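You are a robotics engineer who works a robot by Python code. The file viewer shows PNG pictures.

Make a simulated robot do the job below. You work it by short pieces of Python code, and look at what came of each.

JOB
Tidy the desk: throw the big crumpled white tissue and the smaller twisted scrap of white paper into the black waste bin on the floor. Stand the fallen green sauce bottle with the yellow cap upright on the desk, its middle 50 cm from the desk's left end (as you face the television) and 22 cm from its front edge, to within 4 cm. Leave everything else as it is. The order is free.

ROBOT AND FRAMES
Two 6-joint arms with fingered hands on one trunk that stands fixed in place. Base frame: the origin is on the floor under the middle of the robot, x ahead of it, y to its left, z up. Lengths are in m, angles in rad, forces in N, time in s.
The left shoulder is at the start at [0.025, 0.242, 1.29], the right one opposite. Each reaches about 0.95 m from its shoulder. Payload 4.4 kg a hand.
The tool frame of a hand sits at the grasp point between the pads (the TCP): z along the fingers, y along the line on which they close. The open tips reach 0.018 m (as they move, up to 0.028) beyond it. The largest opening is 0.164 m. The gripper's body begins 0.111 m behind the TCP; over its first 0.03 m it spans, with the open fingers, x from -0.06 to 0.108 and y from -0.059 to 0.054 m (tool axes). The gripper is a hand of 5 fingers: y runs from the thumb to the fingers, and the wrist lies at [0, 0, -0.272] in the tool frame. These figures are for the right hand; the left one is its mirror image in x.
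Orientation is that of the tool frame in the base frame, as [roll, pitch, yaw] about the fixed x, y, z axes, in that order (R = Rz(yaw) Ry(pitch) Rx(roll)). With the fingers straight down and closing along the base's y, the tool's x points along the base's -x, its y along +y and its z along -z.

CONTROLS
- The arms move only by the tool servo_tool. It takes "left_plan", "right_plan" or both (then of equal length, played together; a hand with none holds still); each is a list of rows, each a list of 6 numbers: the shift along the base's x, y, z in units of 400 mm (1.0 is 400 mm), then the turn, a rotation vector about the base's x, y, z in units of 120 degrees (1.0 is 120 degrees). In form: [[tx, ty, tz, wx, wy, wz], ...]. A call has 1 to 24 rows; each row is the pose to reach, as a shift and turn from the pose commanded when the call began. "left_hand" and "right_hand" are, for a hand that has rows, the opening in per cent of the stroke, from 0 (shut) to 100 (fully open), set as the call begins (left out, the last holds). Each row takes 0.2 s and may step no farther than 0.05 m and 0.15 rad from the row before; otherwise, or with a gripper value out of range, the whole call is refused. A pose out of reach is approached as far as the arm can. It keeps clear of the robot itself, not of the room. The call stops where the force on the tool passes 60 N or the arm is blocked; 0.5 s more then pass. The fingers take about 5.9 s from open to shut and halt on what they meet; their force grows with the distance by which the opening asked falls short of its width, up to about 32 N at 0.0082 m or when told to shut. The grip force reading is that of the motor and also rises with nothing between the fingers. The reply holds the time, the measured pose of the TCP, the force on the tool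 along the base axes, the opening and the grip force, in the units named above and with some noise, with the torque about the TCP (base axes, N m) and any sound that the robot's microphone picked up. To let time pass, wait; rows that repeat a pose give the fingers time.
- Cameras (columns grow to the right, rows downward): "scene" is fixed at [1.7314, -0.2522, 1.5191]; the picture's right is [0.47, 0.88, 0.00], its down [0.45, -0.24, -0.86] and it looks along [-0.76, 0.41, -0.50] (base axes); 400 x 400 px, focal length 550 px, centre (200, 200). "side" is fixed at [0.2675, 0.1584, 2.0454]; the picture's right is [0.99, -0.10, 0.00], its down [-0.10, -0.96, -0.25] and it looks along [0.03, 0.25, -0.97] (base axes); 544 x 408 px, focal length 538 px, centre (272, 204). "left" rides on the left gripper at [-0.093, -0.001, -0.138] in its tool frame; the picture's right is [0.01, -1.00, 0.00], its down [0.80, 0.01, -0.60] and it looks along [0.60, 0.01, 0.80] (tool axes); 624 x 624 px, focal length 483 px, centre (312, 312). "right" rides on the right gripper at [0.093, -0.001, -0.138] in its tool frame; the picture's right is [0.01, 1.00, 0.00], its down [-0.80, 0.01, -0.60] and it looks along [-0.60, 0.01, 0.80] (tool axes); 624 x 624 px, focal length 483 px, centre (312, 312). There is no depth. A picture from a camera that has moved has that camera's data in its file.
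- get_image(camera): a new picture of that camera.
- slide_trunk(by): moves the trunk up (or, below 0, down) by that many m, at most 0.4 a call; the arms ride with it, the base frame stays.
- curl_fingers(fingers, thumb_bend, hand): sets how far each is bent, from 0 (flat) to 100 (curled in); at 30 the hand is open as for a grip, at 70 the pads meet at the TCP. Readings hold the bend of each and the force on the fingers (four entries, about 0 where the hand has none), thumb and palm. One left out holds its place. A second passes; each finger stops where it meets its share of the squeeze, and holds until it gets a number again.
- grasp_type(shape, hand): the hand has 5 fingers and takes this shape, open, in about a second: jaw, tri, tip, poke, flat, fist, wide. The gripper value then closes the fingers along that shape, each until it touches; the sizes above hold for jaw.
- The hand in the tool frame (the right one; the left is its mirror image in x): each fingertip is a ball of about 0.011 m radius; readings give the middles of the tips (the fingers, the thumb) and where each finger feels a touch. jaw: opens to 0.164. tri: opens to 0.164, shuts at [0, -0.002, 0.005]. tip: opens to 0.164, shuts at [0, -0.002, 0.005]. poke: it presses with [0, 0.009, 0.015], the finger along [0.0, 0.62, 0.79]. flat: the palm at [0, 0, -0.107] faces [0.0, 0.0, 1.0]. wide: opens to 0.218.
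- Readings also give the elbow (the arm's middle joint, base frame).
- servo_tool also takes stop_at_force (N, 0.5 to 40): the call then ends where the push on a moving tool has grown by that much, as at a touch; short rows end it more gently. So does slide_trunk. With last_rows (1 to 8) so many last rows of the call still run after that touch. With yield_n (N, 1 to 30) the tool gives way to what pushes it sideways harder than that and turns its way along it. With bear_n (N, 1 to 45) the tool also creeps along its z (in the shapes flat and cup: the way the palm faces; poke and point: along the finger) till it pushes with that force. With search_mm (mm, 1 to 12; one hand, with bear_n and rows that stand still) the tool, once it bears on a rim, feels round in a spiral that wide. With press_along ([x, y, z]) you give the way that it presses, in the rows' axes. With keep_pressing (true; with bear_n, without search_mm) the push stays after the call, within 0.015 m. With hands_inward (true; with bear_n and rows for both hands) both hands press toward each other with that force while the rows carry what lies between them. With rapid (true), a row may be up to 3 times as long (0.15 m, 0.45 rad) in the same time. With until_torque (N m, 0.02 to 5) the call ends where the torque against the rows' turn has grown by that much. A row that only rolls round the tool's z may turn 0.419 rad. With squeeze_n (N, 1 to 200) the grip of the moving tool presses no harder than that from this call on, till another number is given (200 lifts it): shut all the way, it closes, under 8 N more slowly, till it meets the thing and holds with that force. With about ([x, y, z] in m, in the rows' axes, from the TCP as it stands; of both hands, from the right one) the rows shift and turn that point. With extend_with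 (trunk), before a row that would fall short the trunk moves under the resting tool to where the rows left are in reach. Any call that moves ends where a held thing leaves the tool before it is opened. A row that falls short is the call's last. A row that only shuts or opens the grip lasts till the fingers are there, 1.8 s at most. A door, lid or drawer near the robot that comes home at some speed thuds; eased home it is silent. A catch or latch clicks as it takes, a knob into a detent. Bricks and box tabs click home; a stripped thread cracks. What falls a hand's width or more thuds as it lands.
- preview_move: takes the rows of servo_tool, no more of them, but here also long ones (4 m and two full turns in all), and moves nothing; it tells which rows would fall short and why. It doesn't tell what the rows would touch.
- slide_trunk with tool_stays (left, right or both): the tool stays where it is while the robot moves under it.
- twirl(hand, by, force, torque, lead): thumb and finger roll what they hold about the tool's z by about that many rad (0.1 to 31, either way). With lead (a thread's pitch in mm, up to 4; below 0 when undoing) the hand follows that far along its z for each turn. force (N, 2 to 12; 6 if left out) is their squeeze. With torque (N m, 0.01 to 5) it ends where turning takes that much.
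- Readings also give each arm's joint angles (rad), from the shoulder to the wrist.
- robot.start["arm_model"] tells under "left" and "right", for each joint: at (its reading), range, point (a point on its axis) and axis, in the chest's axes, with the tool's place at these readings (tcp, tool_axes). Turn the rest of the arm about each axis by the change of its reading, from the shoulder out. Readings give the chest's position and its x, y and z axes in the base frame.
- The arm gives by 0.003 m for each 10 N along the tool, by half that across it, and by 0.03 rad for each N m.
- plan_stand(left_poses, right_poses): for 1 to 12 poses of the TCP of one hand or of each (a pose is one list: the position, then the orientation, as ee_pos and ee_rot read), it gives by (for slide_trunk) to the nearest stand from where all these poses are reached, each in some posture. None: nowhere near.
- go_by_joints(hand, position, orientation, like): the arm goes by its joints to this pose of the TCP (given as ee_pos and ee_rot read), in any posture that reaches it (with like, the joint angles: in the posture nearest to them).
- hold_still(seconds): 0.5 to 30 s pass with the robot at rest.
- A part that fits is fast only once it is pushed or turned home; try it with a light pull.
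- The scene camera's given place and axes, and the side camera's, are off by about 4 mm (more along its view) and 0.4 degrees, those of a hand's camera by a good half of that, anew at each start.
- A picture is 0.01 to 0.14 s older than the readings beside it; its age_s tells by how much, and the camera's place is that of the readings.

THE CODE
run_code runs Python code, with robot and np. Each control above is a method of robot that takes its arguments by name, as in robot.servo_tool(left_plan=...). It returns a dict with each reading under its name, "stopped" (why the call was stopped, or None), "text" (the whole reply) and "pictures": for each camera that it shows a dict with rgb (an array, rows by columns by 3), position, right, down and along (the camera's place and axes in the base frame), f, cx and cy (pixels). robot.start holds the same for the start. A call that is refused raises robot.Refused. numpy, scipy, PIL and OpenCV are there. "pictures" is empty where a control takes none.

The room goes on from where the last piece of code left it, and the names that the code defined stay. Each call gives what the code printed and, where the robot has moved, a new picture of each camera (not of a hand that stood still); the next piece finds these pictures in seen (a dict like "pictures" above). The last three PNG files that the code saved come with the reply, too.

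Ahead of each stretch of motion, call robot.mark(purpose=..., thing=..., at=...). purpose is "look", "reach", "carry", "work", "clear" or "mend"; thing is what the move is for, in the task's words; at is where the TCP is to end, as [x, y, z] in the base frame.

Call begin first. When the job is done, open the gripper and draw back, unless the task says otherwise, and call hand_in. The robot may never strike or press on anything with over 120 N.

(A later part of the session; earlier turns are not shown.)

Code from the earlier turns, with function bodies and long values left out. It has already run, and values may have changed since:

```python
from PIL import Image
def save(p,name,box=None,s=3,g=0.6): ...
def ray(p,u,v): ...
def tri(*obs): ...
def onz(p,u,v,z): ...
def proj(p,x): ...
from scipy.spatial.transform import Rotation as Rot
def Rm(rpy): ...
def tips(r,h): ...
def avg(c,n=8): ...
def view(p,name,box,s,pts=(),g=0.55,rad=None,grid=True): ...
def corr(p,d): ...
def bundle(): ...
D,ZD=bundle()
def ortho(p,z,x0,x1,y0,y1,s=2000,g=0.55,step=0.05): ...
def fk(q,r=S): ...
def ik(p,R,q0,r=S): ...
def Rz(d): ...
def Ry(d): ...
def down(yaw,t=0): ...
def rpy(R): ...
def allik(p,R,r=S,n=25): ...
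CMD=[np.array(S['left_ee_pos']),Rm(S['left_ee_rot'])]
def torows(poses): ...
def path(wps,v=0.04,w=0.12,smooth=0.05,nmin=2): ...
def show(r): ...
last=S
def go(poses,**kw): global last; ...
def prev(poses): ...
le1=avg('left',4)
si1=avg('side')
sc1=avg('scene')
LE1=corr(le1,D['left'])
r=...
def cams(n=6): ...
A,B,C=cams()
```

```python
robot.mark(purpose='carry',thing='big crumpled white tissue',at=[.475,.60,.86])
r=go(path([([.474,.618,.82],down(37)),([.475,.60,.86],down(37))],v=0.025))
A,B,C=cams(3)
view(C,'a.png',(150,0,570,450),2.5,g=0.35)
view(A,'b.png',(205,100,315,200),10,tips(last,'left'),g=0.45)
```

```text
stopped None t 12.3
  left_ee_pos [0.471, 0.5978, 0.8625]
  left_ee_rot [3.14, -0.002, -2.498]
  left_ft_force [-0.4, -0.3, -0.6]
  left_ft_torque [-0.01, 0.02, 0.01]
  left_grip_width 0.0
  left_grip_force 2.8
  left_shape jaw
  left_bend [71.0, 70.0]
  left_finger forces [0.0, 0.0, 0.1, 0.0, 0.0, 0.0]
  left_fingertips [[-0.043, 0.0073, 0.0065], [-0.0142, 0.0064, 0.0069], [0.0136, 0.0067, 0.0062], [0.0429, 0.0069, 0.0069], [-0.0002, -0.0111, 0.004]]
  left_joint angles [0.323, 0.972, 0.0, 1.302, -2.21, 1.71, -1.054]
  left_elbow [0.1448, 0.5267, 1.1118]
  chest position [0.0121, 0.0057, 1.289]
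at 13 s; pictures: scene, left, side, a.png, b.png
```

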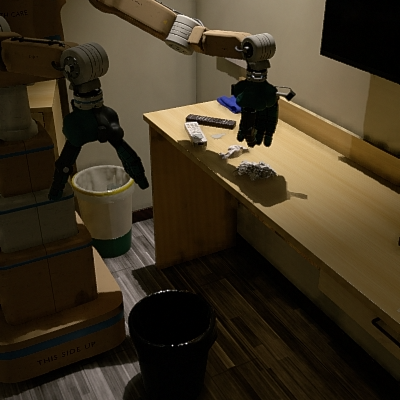

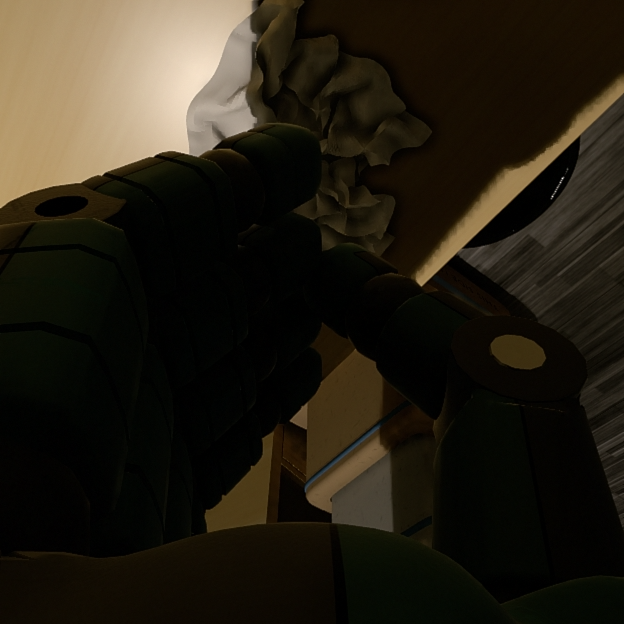

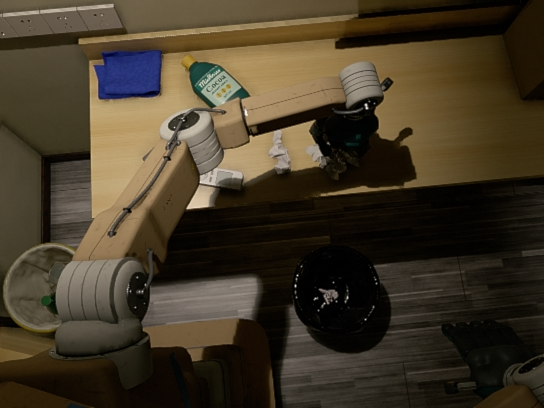

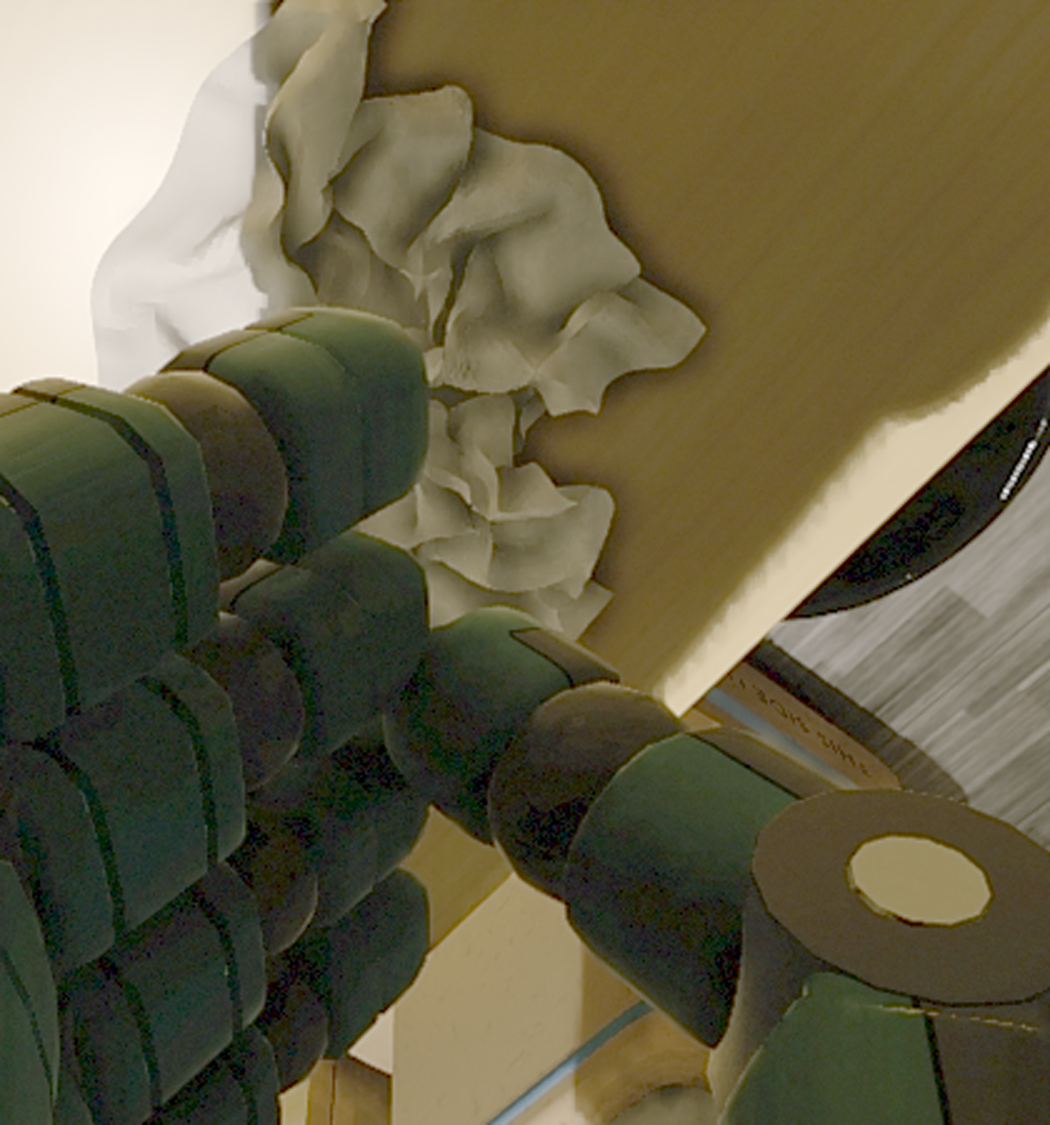

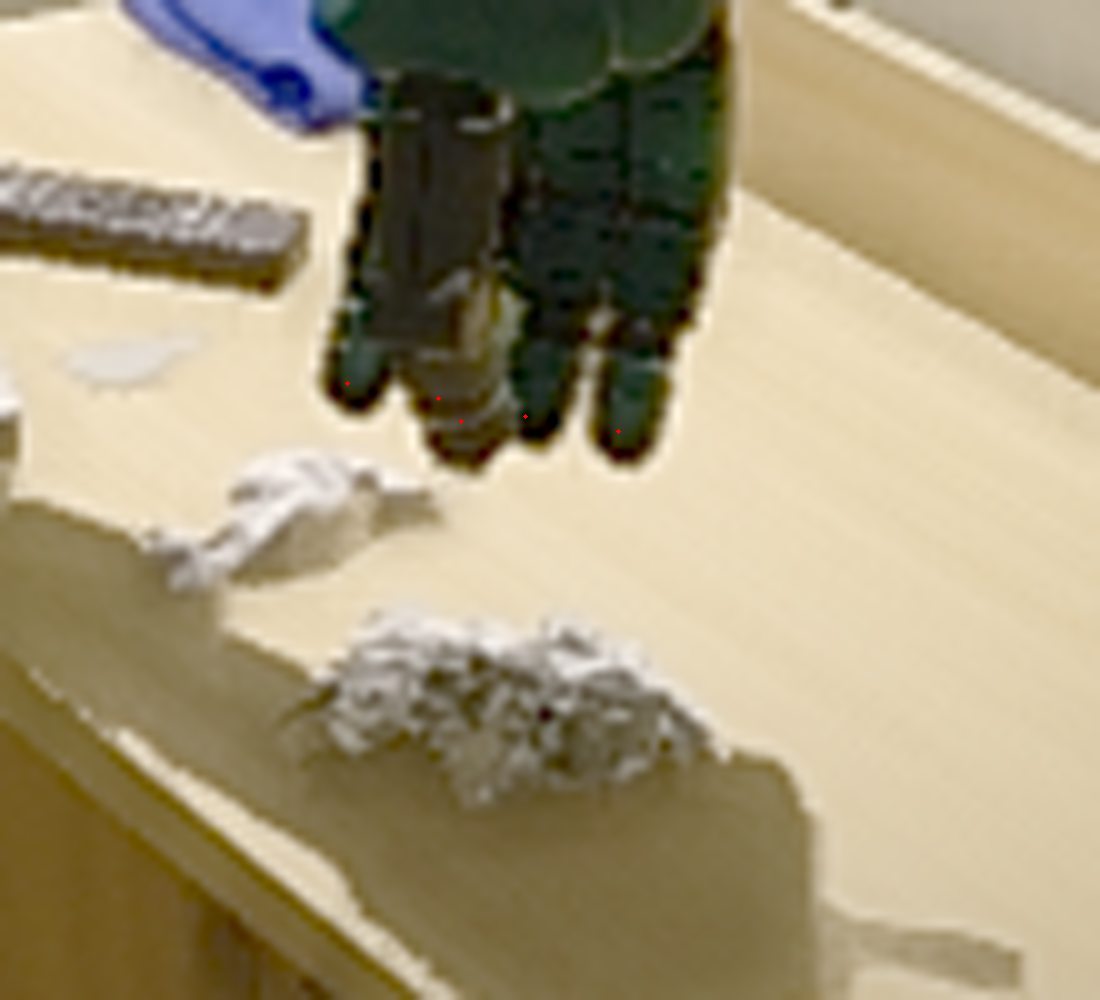

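```python
robot.mark(purpose='mend',thing='big crumpled white tissue',at=[.474,.618,.772])
r=go(path([([.474,.618,.825],down(37))],v=0.004),left_hand=80)
A,B,C=cams(3)
Image.fromarray(ortho(C,0.765,0.25,0.62,0.48,0.75,s=3000,g=0.4)).save('a.png')
```

```text
stopped None t 15.3
  left_ee_pos [0.4703, 0.616, 0.8275]
  left_ee_rot [3.14, -0.004, -2.498]
  left_ft_force [-0.9, 0.3, -0.2]
  left_ft_torque [-0.02, -0.02, -0.02]
  left_grip_width 0.1321
  left_grip_force 0.1
  left_shape jaw
  left_bend [38.0, 38.0]
  left_finger forces [0.0, 0.0, 0.0, 0.1, 0.0, 0.1]
  left_fingertips [[-0.0432, 0.0772, 0.0064], [-0.0141, 0.0771, 0.0068], [0.0143, 0.0769, 0.0073], [0.0427, 0.0776, 0.0075], [0.0001, -0.0794, 0.0032]]
  left_joint angles [0.333, 0.934, 0.0, 1.18, -2.253, 1.637, -1.141]
  left_elbow [0.1502, 0.5204, 1.1028]
  chest position [0.0121, 0.0059, 1.289]
at 15 s; pictures: scene, left, side, a.png
```

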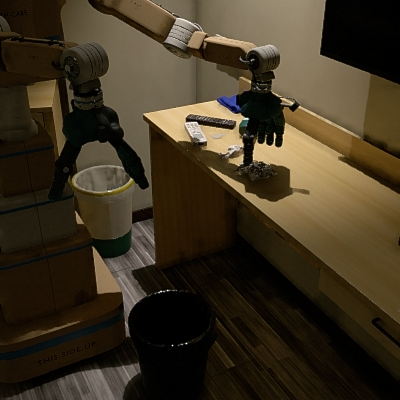

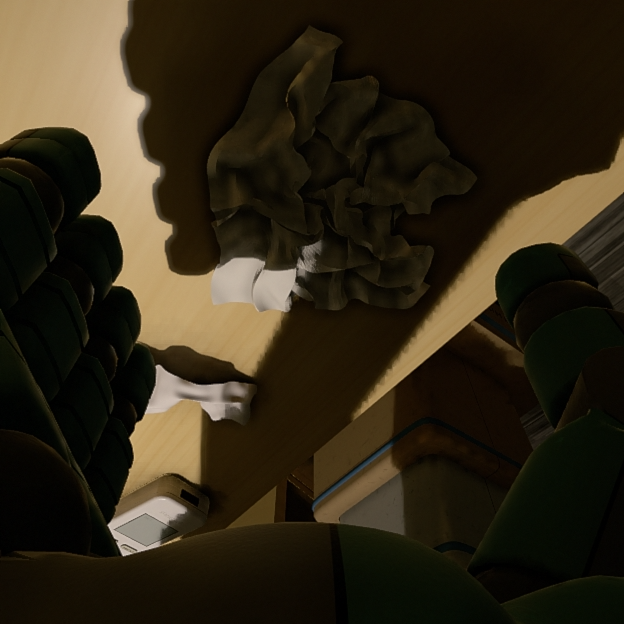

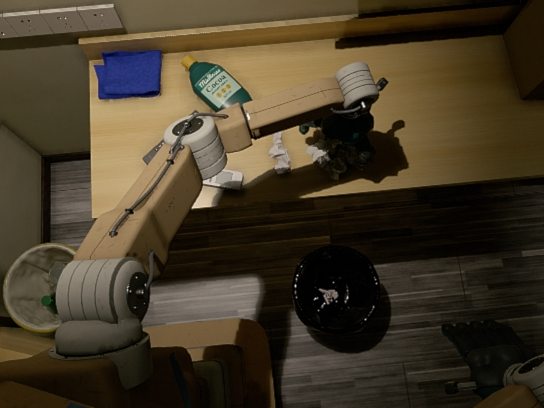

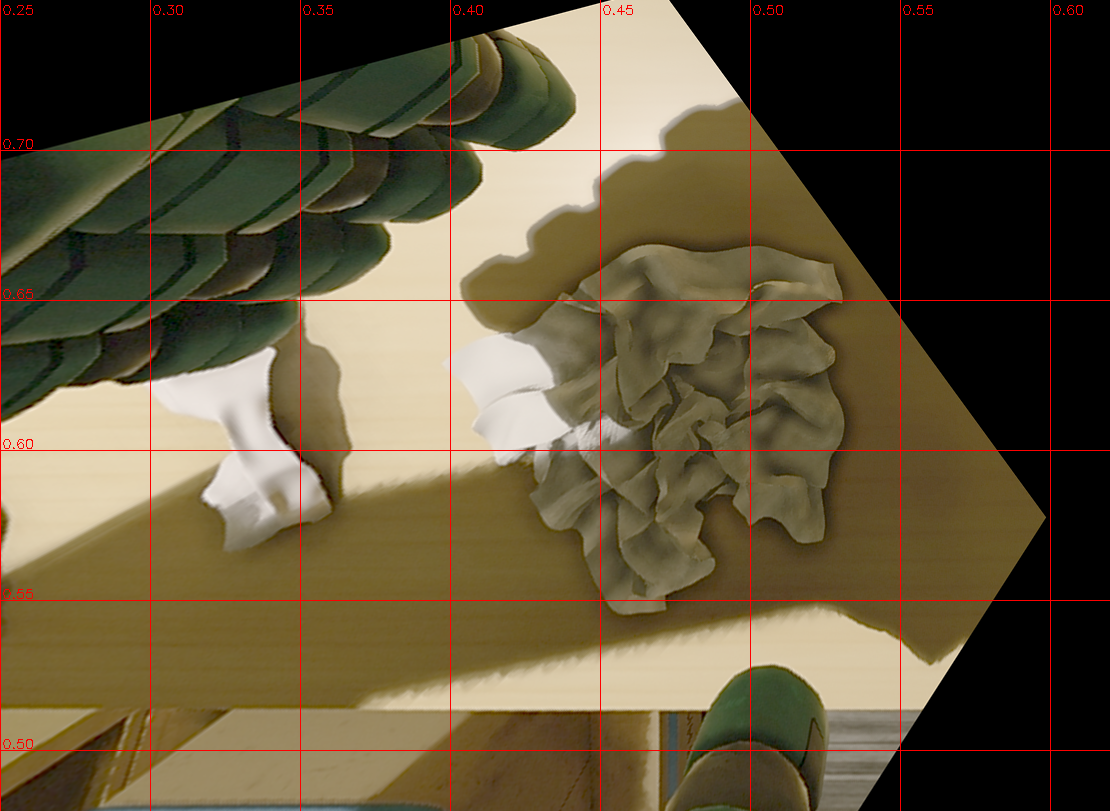

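```python
CMD[0]=CMD[0]+[-0.003,-0.002,0.002]
r=go(path([([.471,.613,.764],down(37))],v=0.005),stop_at_force=3)
```

```text
stopped stopped in row 14 (left hand): the force on the tool changed by as much as was asked; the commanded pose now lies on the row's line, as far along as the tool got t 18.8
  left_ee_pos [0.4716, 0.6125, 0.7673]
  left_ee_rot [3.138, -0.002, -2.498]
  left_ft_force [0.6, 1.3, 1.7]
  left_ft_torque [0.09, 0.0, 0.01]
  left_grip_width 0.1327
  left_grip_force 0.1
  left_shape jaw
  left_bend [38.0, 38.0]
  left_finger forces [0.5, 0.4, 0.3, 0.2, 0.7, 0.0]
  left_fingertips [[-0.0432, 0.0772, 0.0064], [-0.0141, 0.0771, 0.0068], [0.0143, 0.0769, 0.0073], [0.0427, 0.0776, 0.0075], [0.0002, -0.0797, 0.0028]]
  left_touch [[-0.0436, 0.0774, 0.0179], [-0.0138, 0.0773, 0.0178], None, None, [0.0, -0.0797, 0.0169]]
  left_joint angles [0.346, 0.841, 0.0, 1.049, -2.344, 1.529, -1.208]
  left_elbow [0.1585, 0.496, 1.0808]
  chest position [0.012, 0.0054, 1.289]
at 19 s; pictures: scene, left, side
```

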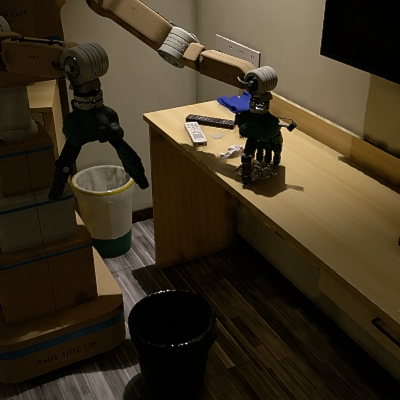

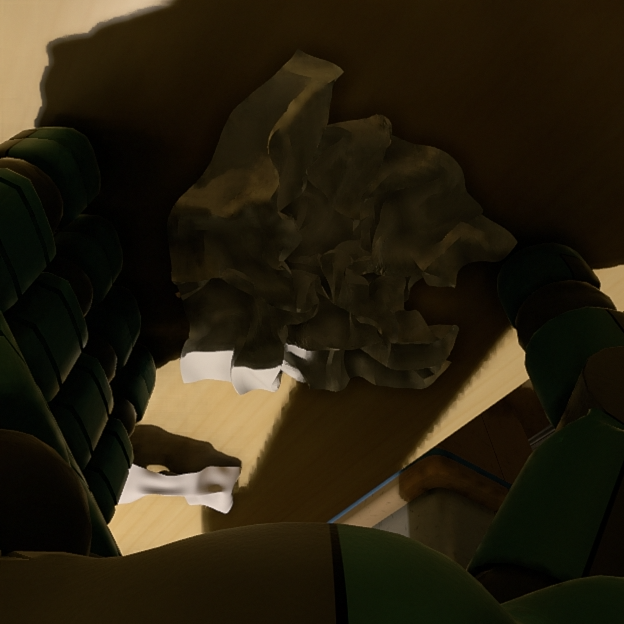

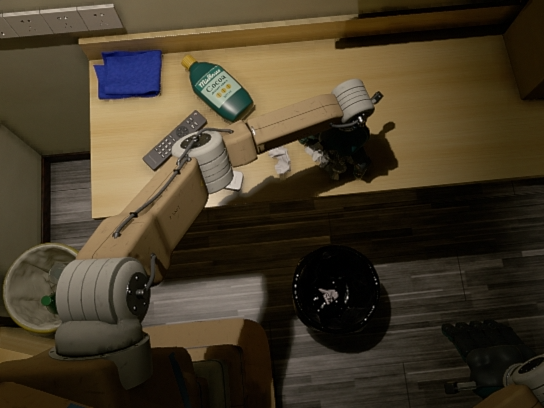

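```python
ZD=0.75
p=CMD[0]+[0,0,0.002]
r=go([(p,CMD[1])]*2,left_hand=0,squeeze_n=20)
```

```text
stopped None t 19.7
  left_ee_pos [0.4717, 0.6144, 0.7692]
  left_ee_rot [3.14, -0.004, -2.498]
  left_ft_force [0.1, 0.4, -0.1]
  left_ft_torque [0.01, -0.01, 0.0]
  left_grip_width 0.1127
  left_grip_force 0.0
  left_shape jaw
  left_bend [43.0, 42.0]
  left_finger forces [0.1, 0.0, 0.1, 0.1, 0.0, 0.0]
  left_fingertips [[-0.0433, 0.0672, 0.0062], [-0.0142, 0.0677, 0.0062], [0.0138, 0.0673, 0.0061], [0.0419, 0.0677, 0.0067], [-0.0004, -0.0724, 0.0025]]
  left_joint angles [0.346, 0.845, 0.0, 1.051, -2.339, 1.531, -1.208]
  left_elbow [0.1625, 0.4955, 1.0807]
  chest position [0.0122, 0.0056, 1.289]
at 20 s; pictures: scene, left, side
```

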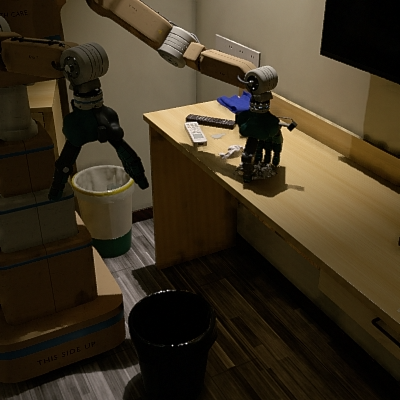

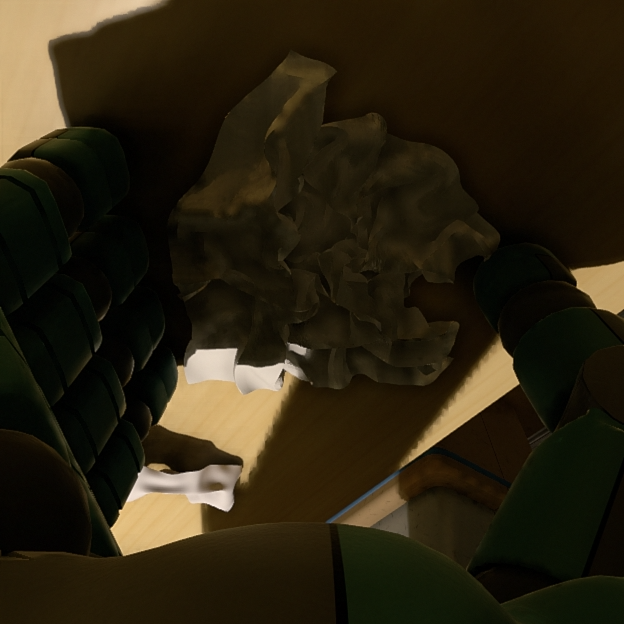

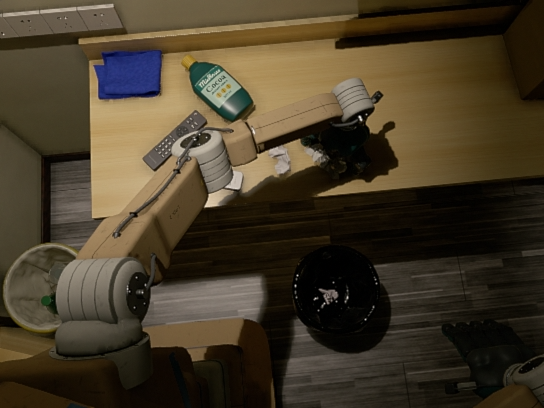

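```python
r=go([tuple(CMD)],left_hand=0)
A,B,C=cams(3)
view(C,'a.png',(150,0,570,450),2.5,g=0.35)
```

```text
stopped None t 23.2
  left_ee_pos [0.472, 0.6127, 0.7712]
  left_ee_rot [-3.137, -0.003, -2.499]
  left_ft_force [0.9, -1.0, 2.3]
  left_mean force [0.83, -0.78, 3.16]
  left_ft_torque [-0.08, -0.11, -0.01]
  left_grip_width 0.0268
  left_grip_force 0.1
  left_shape jaw
  left_bend [67.0, 60.0]
  left_finger forces [0.0, 0.1, 0.0, 0.0, 3.2, 0.1]
  left_fingertips [[-0.0428, 0.0176, 0.0059], [-0.0135, 0.0178, 0.0057], [0.0141, 0.018, 0.0057], [0.0435, 0.0178, 0.0059], [-0.0003, -0.0357, 0.0043]]
  left_touch [None, None, None, None, [-0.0036, -0.0387, 0.0199]]
  left_joint angles [0.344, 0.848, 0.0, 1.052, -2.332, 1.529, -1.21]
  left_elbow [0.157, 0.4977, 1.0782]
  chest position [0.0115, 0.0053, 1.2885]
at 24 s; pictures: scene, left, side, a.png
```

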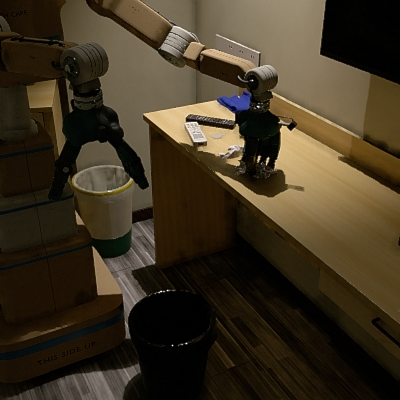

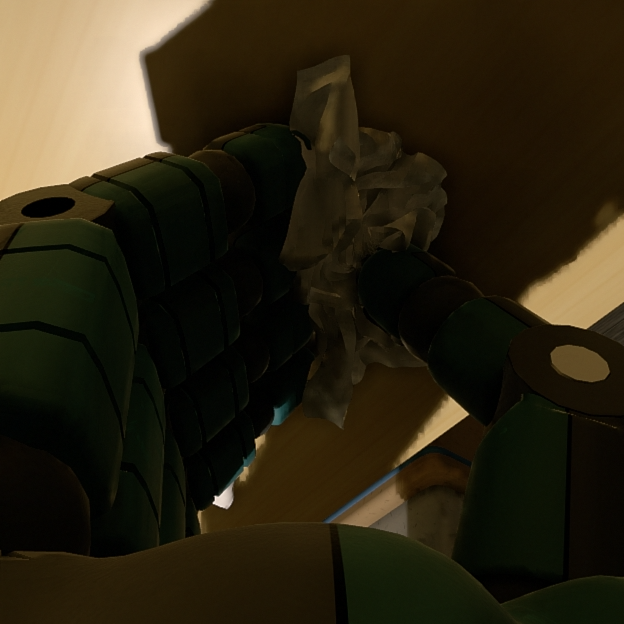

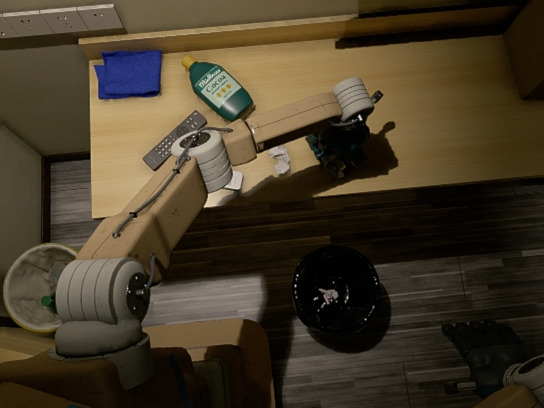

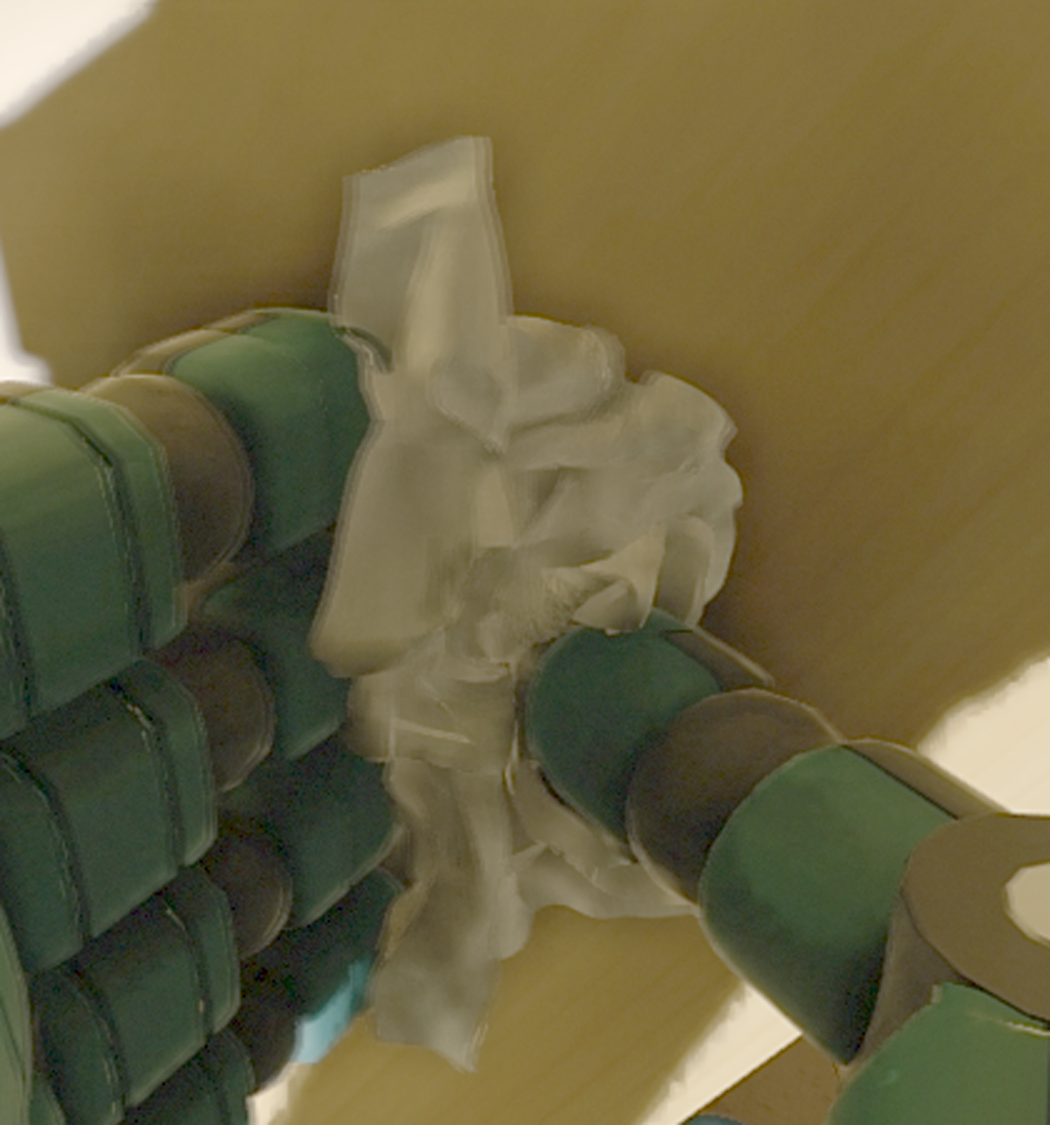

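```python
r=go([(CMD[0]+[0,0,0.0005*(i+1)],CMD[1]) for i in range(6)])
robot.mark(purpose='carry',thing='big crumpled white tissue',at=[.475,.59,.86])
r=go(path([([.472,.613,.815],down(37)),([.475,.59,.86],down(37))],v=0.025))
A,B,C=cams(2)
view(A,'b.png',(205,100,315,200),10,tips(last,'left'),g=0.45)
```

```text
stopped None t 26.9
  left_ee_pos [0.4703, 0.6141, 0.7715]
  left_ee_rot [3.14, -0.005, -2.498]
  left_ft_force [-0.3, 0.4, -0.7]
  left_ft_torque [0.0, -0.04, 0.04]
  left_grip_width 0.0
  left_grip_force 20.0
  left_shape jaw
  left_bend [72.0, 69.0]
  left_finger forces [0.1, 0.0, 0.1, 0.1, 0.1, 0.1]
  left_fingertips [[-0.0435, 0.0044, 0.0069], [-0.0136, 0.0038, 0.0076], [0.0143, 0.0041, 0.0072], [0.0422, 0.0043, 0.0066], [-0.0003, -0.0171, 0.0049]]
  left_joint angles [0.34, 0.848, 0.0, 1.063, -2.335, 1.536, -1.203]
  left_elbow [0.1542, 0.4994, 1.0824]
  chest position [0.0115, 0.0059, 1.2884]
stopped None t 28.6
  left_ee_pos [0.4747, 0.5897, 0.8599]
  left_ee_rot [-3.135, 0.0, -2.498]
  left_ft_force [-0.2, 0.2, -0.5]
  left_ft_torque [0.05, 0.0, -0.01]
  left_grip_width 0.0
  left_grip_force 19.9
  left_shape jaw
  left_bend [72.0, 69.0]
  left_finger forces [0.0, 0.0, 0.0, 0.0, 0.0, 0.0]
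  left_fingertips [[-0.0435, 0.0044, 0.0069], [-0.0136, 0.0038, 0.0076], [0.0143, 0.0041, 0.0072], [0.0422, 0.0043, 0.0066], [-0.0003, -0.0171, 0.0049]]
  left_joint angles [0.323, 0.958, 0.0, 1.314, -2.215, 1.709, -1.042]
  left_elbow [0.1449, 0.5235, 1.1119]
  chest position [0.0115, 0.0058, 1.2884]
at 29 s; pictures: scene, left, side, b.png
```

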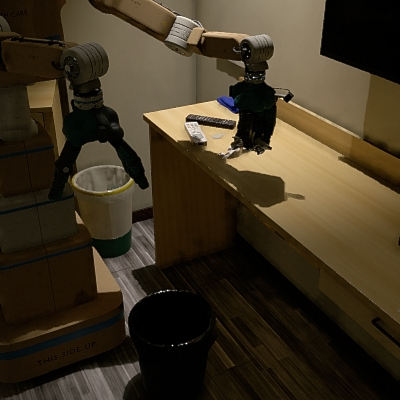

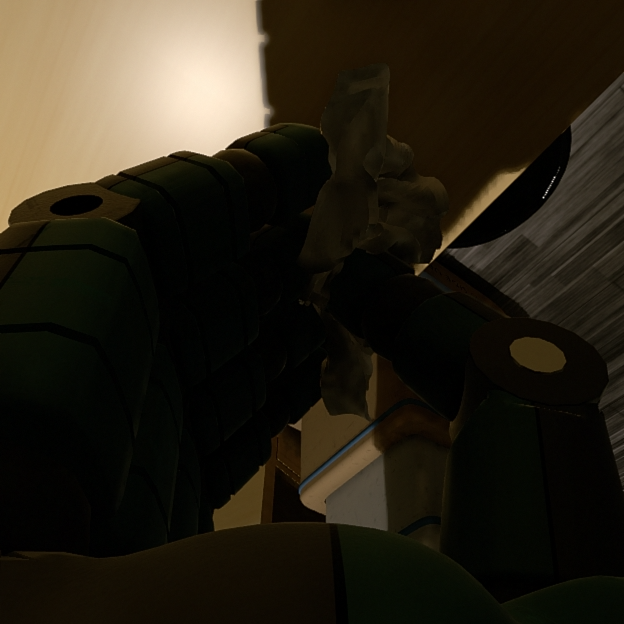

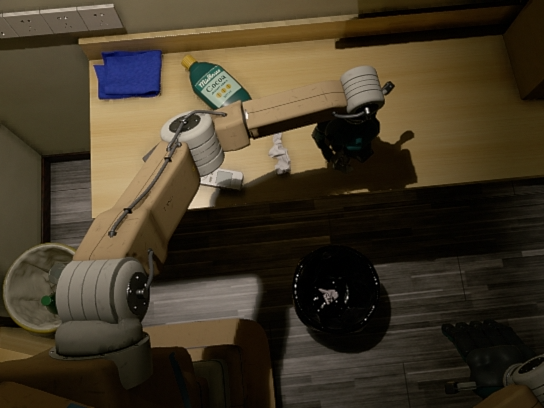

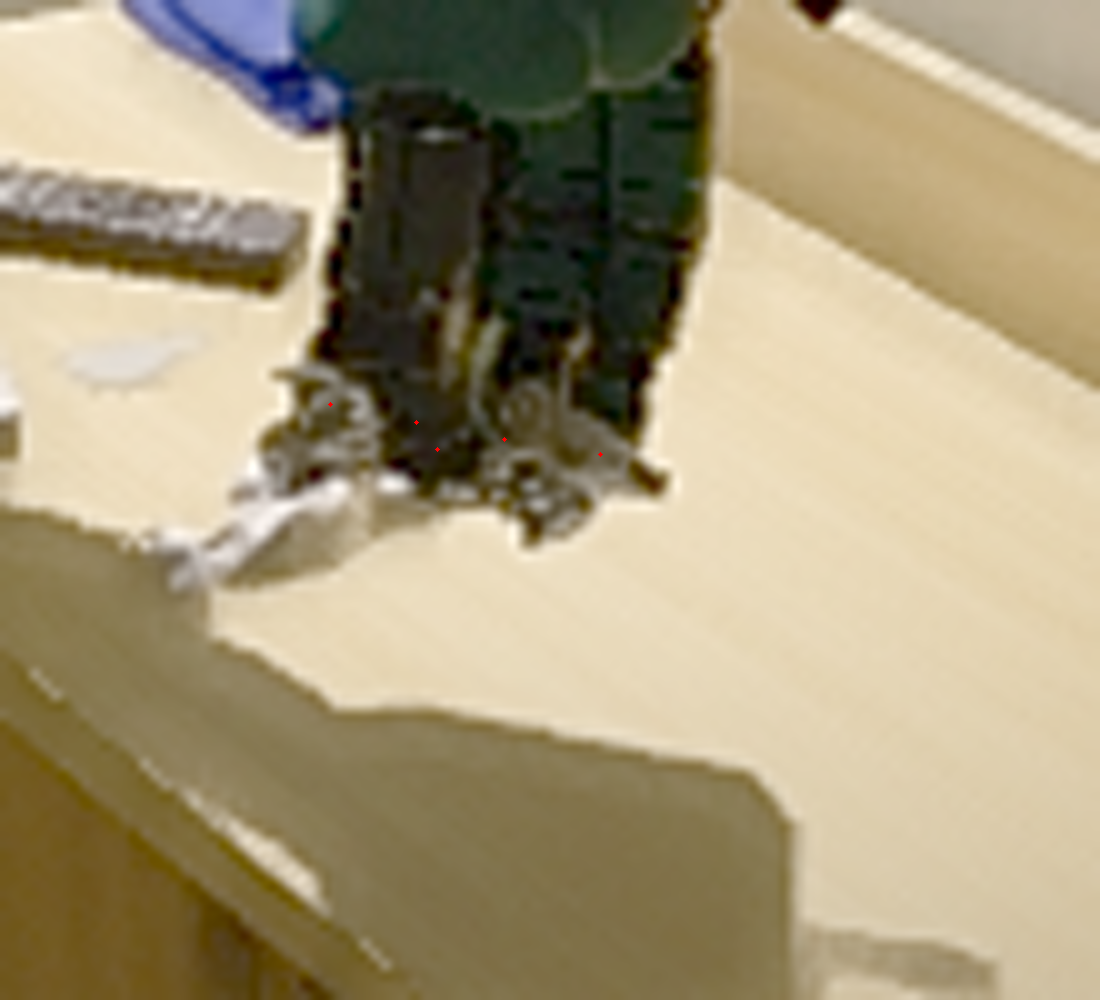

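```python
def Rx(d): return Rot.from_euler('x',d,degrees=True).as_matrix()
ring=[[.487+.135*np.cos(a),.309+.135*np.sin(a),.302] for a in np.linspace(0,6.28,40)]
view(A,'a.png',(110,270,240,400),6,ring,g=0.4);view(B,'b.png',(270,225,400,355),6,ring,g=0.4)
RB=Rx(-12)@down(37)
pl=path([([.482,.37,.85],Rx(-9)@down(37)),([.485,.312,.72],RB),([.485,.312,.535],RB)],v=0.042)
def sim(pl,r=None):
    r=r or last;q=np.array(r['left_joint angles'])
    for p,R in pl:
        q,e=ik(p,R,q,r);pts=fk(q,r)[2];print(p.round(3),q.round(2),round(e,4),'el',pts[3].round(2),'wr',pts[5].round(2))
sim(pl);prev(pl)
```

```text
[0.476 0.573 0.859] [ 0.35  0.92  0.    1.3  -2.24  1.72 -1.04] 0.0 el [0.15 0.52 1.1 ] wr [0.48 0.58 1.13]
[0.477 0.539 0.858] [ 0.33  0.89  0.    1.38 -2.24  1.75 -0.97] 0.0 el [0.15 0.51 1.09] wr [0.48 0.55 1.13]
[0.478 0.498 0.856] [ 0.33  0.83  0.    1.45 -2.25  1.79 -0.9 ] 0.0 el [0.15 0.5  1.08] wr [0.48 0.52 1.13]
[0.479 0.458 0.854] [ 0.33  0.77  0.    1.52 -2.27  1.83 -0.84] 0.0 el [0.16 0.48 1.06] wr [0.48 0.48 1.12]
[0.48  0.418 0.852] [ 0.33  0.71  0.    1.57 -2.29  1.86 -0.79] 0.0 el [0.16 0.46 1.05] wr [0.48 0.45 1.12]
[0.482 0.383 0.841] [ 0.33  0.63  0.    1.6  -2.34  1.87 -0.76] 0.0 el [0.16 0.44 1.03] wr [0.48 0.42 1.11]
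[0.483 0.358 0.818] [ 0.32  0.55  0.    1.58 -2.4   1.85 -0.77] 0.0 el [0.16 0.42 1.01] wr [0.48 0.4  1.09]
[0.484 0.34  0.783] [ 0.3   0.48  0.    1.53 -2.46  1.79 -0.81] 0.0 el [0.16 0.4  1.  ] wr [0.48 0.39 1.05]
[0.484 0.325 0.745] [ 0.29  0.42  0.    1.45 -2.52  1.72 -0.86] 0.0 el [0.16 0.38 0.99] wr [0.48 0.38 1.01]
[0.485 0.315 0.707] [ 0.29  0.37  0.    1.35 -2.57  1.63 -0.91] 0.0 el [0.16 0.36 0.98] wr [0.48 0.37 0.97]
[0.485 0.312 0.667] [ 0.3   0.33  0.    1.22 -2.6   1.53 -0.96] 0.0 el [0.16 0.35 0.98] wr [0.49 0.37 0.93]
[0.485 0.312 0.627] [ 0.33  0.31  0.    1.07 -2.62  1.41 -1.02] 0.0 el [0.17 0.34 0.98] wr [0.49 0.37 0.89]
[0.485 0.312 0.586] [ 0.38  0.29  0.    0.86 -2.62  1.27 -1.08] 0.0 el [0.19 0.33 0.98] wr [0.49 0.37 0.85]
[0.485 0.312 0.552] [ 0.46  0.27  0.    0.62 -2.6   1.12 -1.16] 0.0003 el [0.21 0.32 1.  ] wr [0.48 0.37 0.82]
[0.485 0.312 0.535] [ 0.52  0.27  0.    0.45 -2.57  1.03 -1.22] 0.0016 el [0.23 0.32 1.01] wr [0.48 0.37 0.8 ]
every row is in reach
left fingertips at the last pose, as now bent (base frame): [[0.516, 0.34, 0.522], [0.493, 0.323, 0.525], [0.471, 0.306, 0.529], [0.448, 0.289, 0.533], [0.495, 0.299, 0.534]]
at 30 s; pictures: scene, side, a.png, b.png
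```

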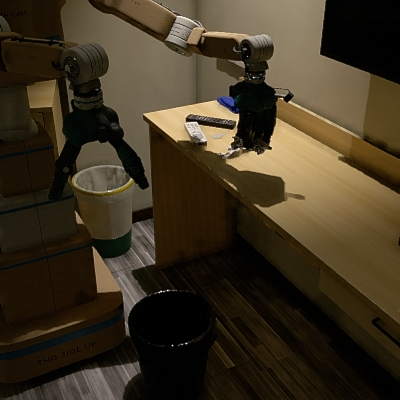

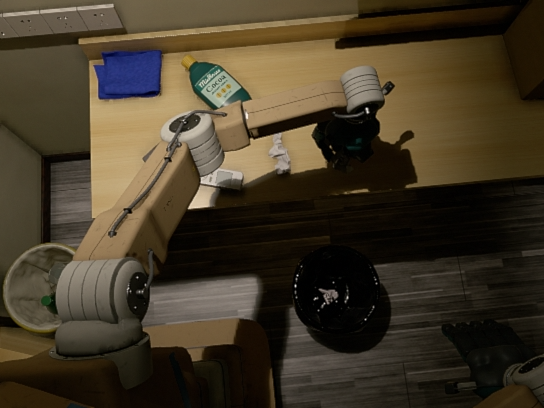

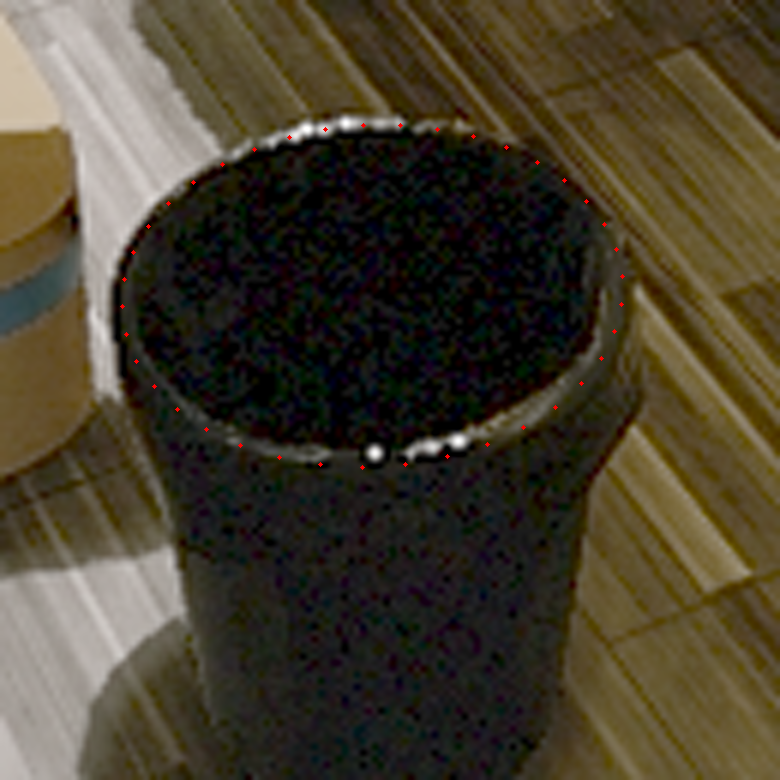

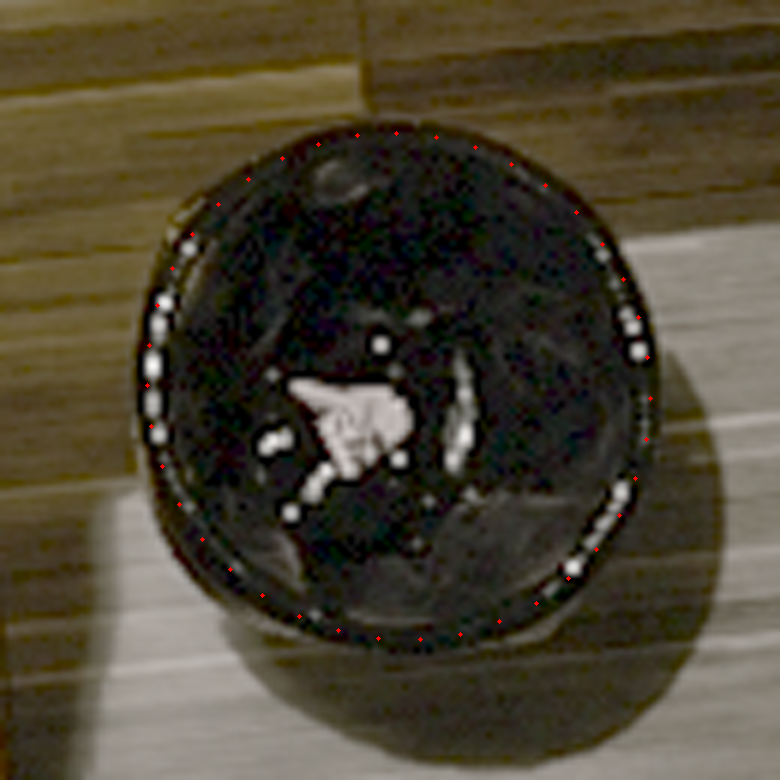

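```python
robot.mark(purpose='carry',thing='big crumpled white tissue',at=[.485,.312,.535])
r=go(pl)
```

```text
stopped None t 33.8
  left_ee_pos [0.4848, 0.3119, 0.5346]
  left_ee_rot [-2.969, -0.127, -2.501]
  left_ft_force [0.5, 0.7, 0.8]
  left_ft_torque [-0.02, -0.01, 0.06]
  left_grip_width 0.0
  left_grip_force 20.3
  left_shape jaw
  left_bend [72.0, 69.0]
  left_finger forces [0.1, 0.0, 0.0, 0.0, 0.0, 0.1]
  left_fingertips [[-0.0421, 0.0048, 0.0061], [-0.0136, 0.0038, 0.0076], [0.0143, 0.0041, 0.0072], [0.0431, 0.0025, 0.0059], [-0.0003, -0.0171, 0.0049]]
  left_joint angles [0.48, 0.267, 0.0, 0.536, -2.581, 1.058, -1.194]
  left_elbow [0.223, 0.3171, 1.0024]
  chest position [0.0126, 0.0037, 1.2887]
at 34 s; pictures: scene, left, side
```

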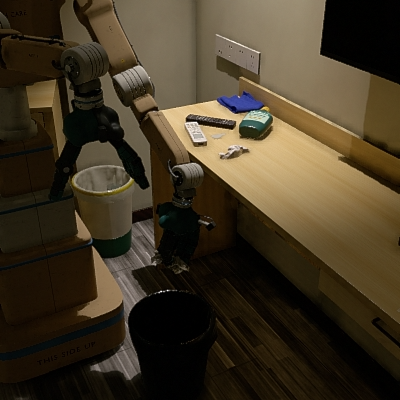

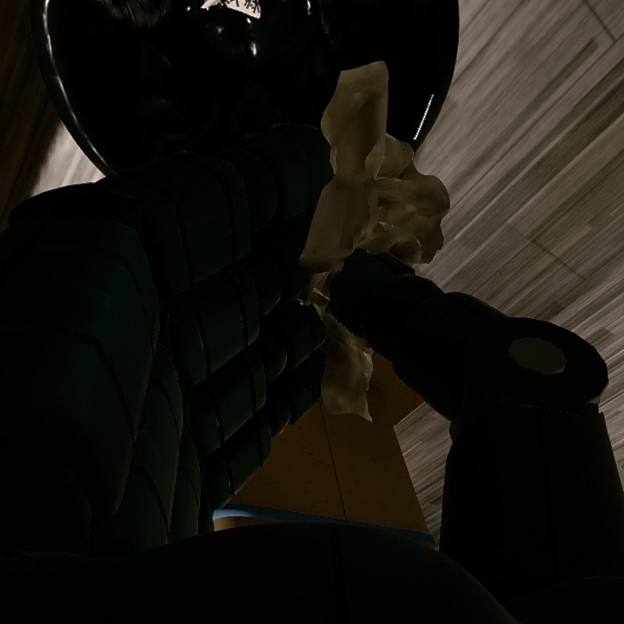

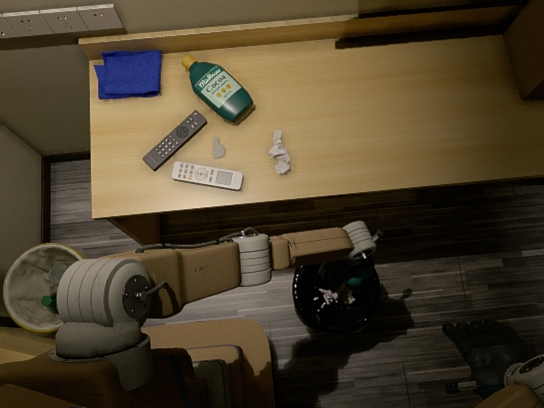

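```python
robot.mark(purpose='clear',thing='big crumpled white tissue',at=[.485,.312,.535])
r=go([tuple(CMD)],left_hand=58)
A2,B2,C=cams(10)
Image.fromarray(ortho(B2,0.778,-0.05,0.42,0.52,0.98,s=2600)).save('a.png')
view(B2,'b.png',(270,225,400,355),6,g=0.4)
view(A2,'c.png',(205,85,295,170),12)
```

```text
stopped None t 35.4
  left_ee_pos [0.485, 0.3121, 0.5345]
  left_ee_rot [-2.971, -0.126, -2.499]
  left_ft_force [0.5, -0.2, -0.6]
  left_mean force [-0.05, 0.24, -0.14]
  left_ft_torque [-0.03, -0.03, -0.01]
  left_grip_width 0.0944
  left_grip_force 0.1
  left_shape jaw
  left_bend [47.0, 47.0]
  left_finger forces [0.1, 0.0, 0.1, 0.0, 0.0, 0.0]
  left_fingertips [[-0.0434, 0.0593, 0.0061], [-0.0142, 0.0597, 0.0062], [0.0135, 0.059, 0.0057], [0.043, 0.0586, 0.0065], [0.0001, -0.0616, 0.0028]]
  left_joint angles [0.48, 0.267, 0.0, 0.538, -2.583, 1.058, -1.192]
  left_elbow [0.223, 0.3171, 1.0024]
  chest position [0.0127, 0.0036, 1.2887]
at 36 s; pictures: scene, left, side, a.png, b.png, c.png
```

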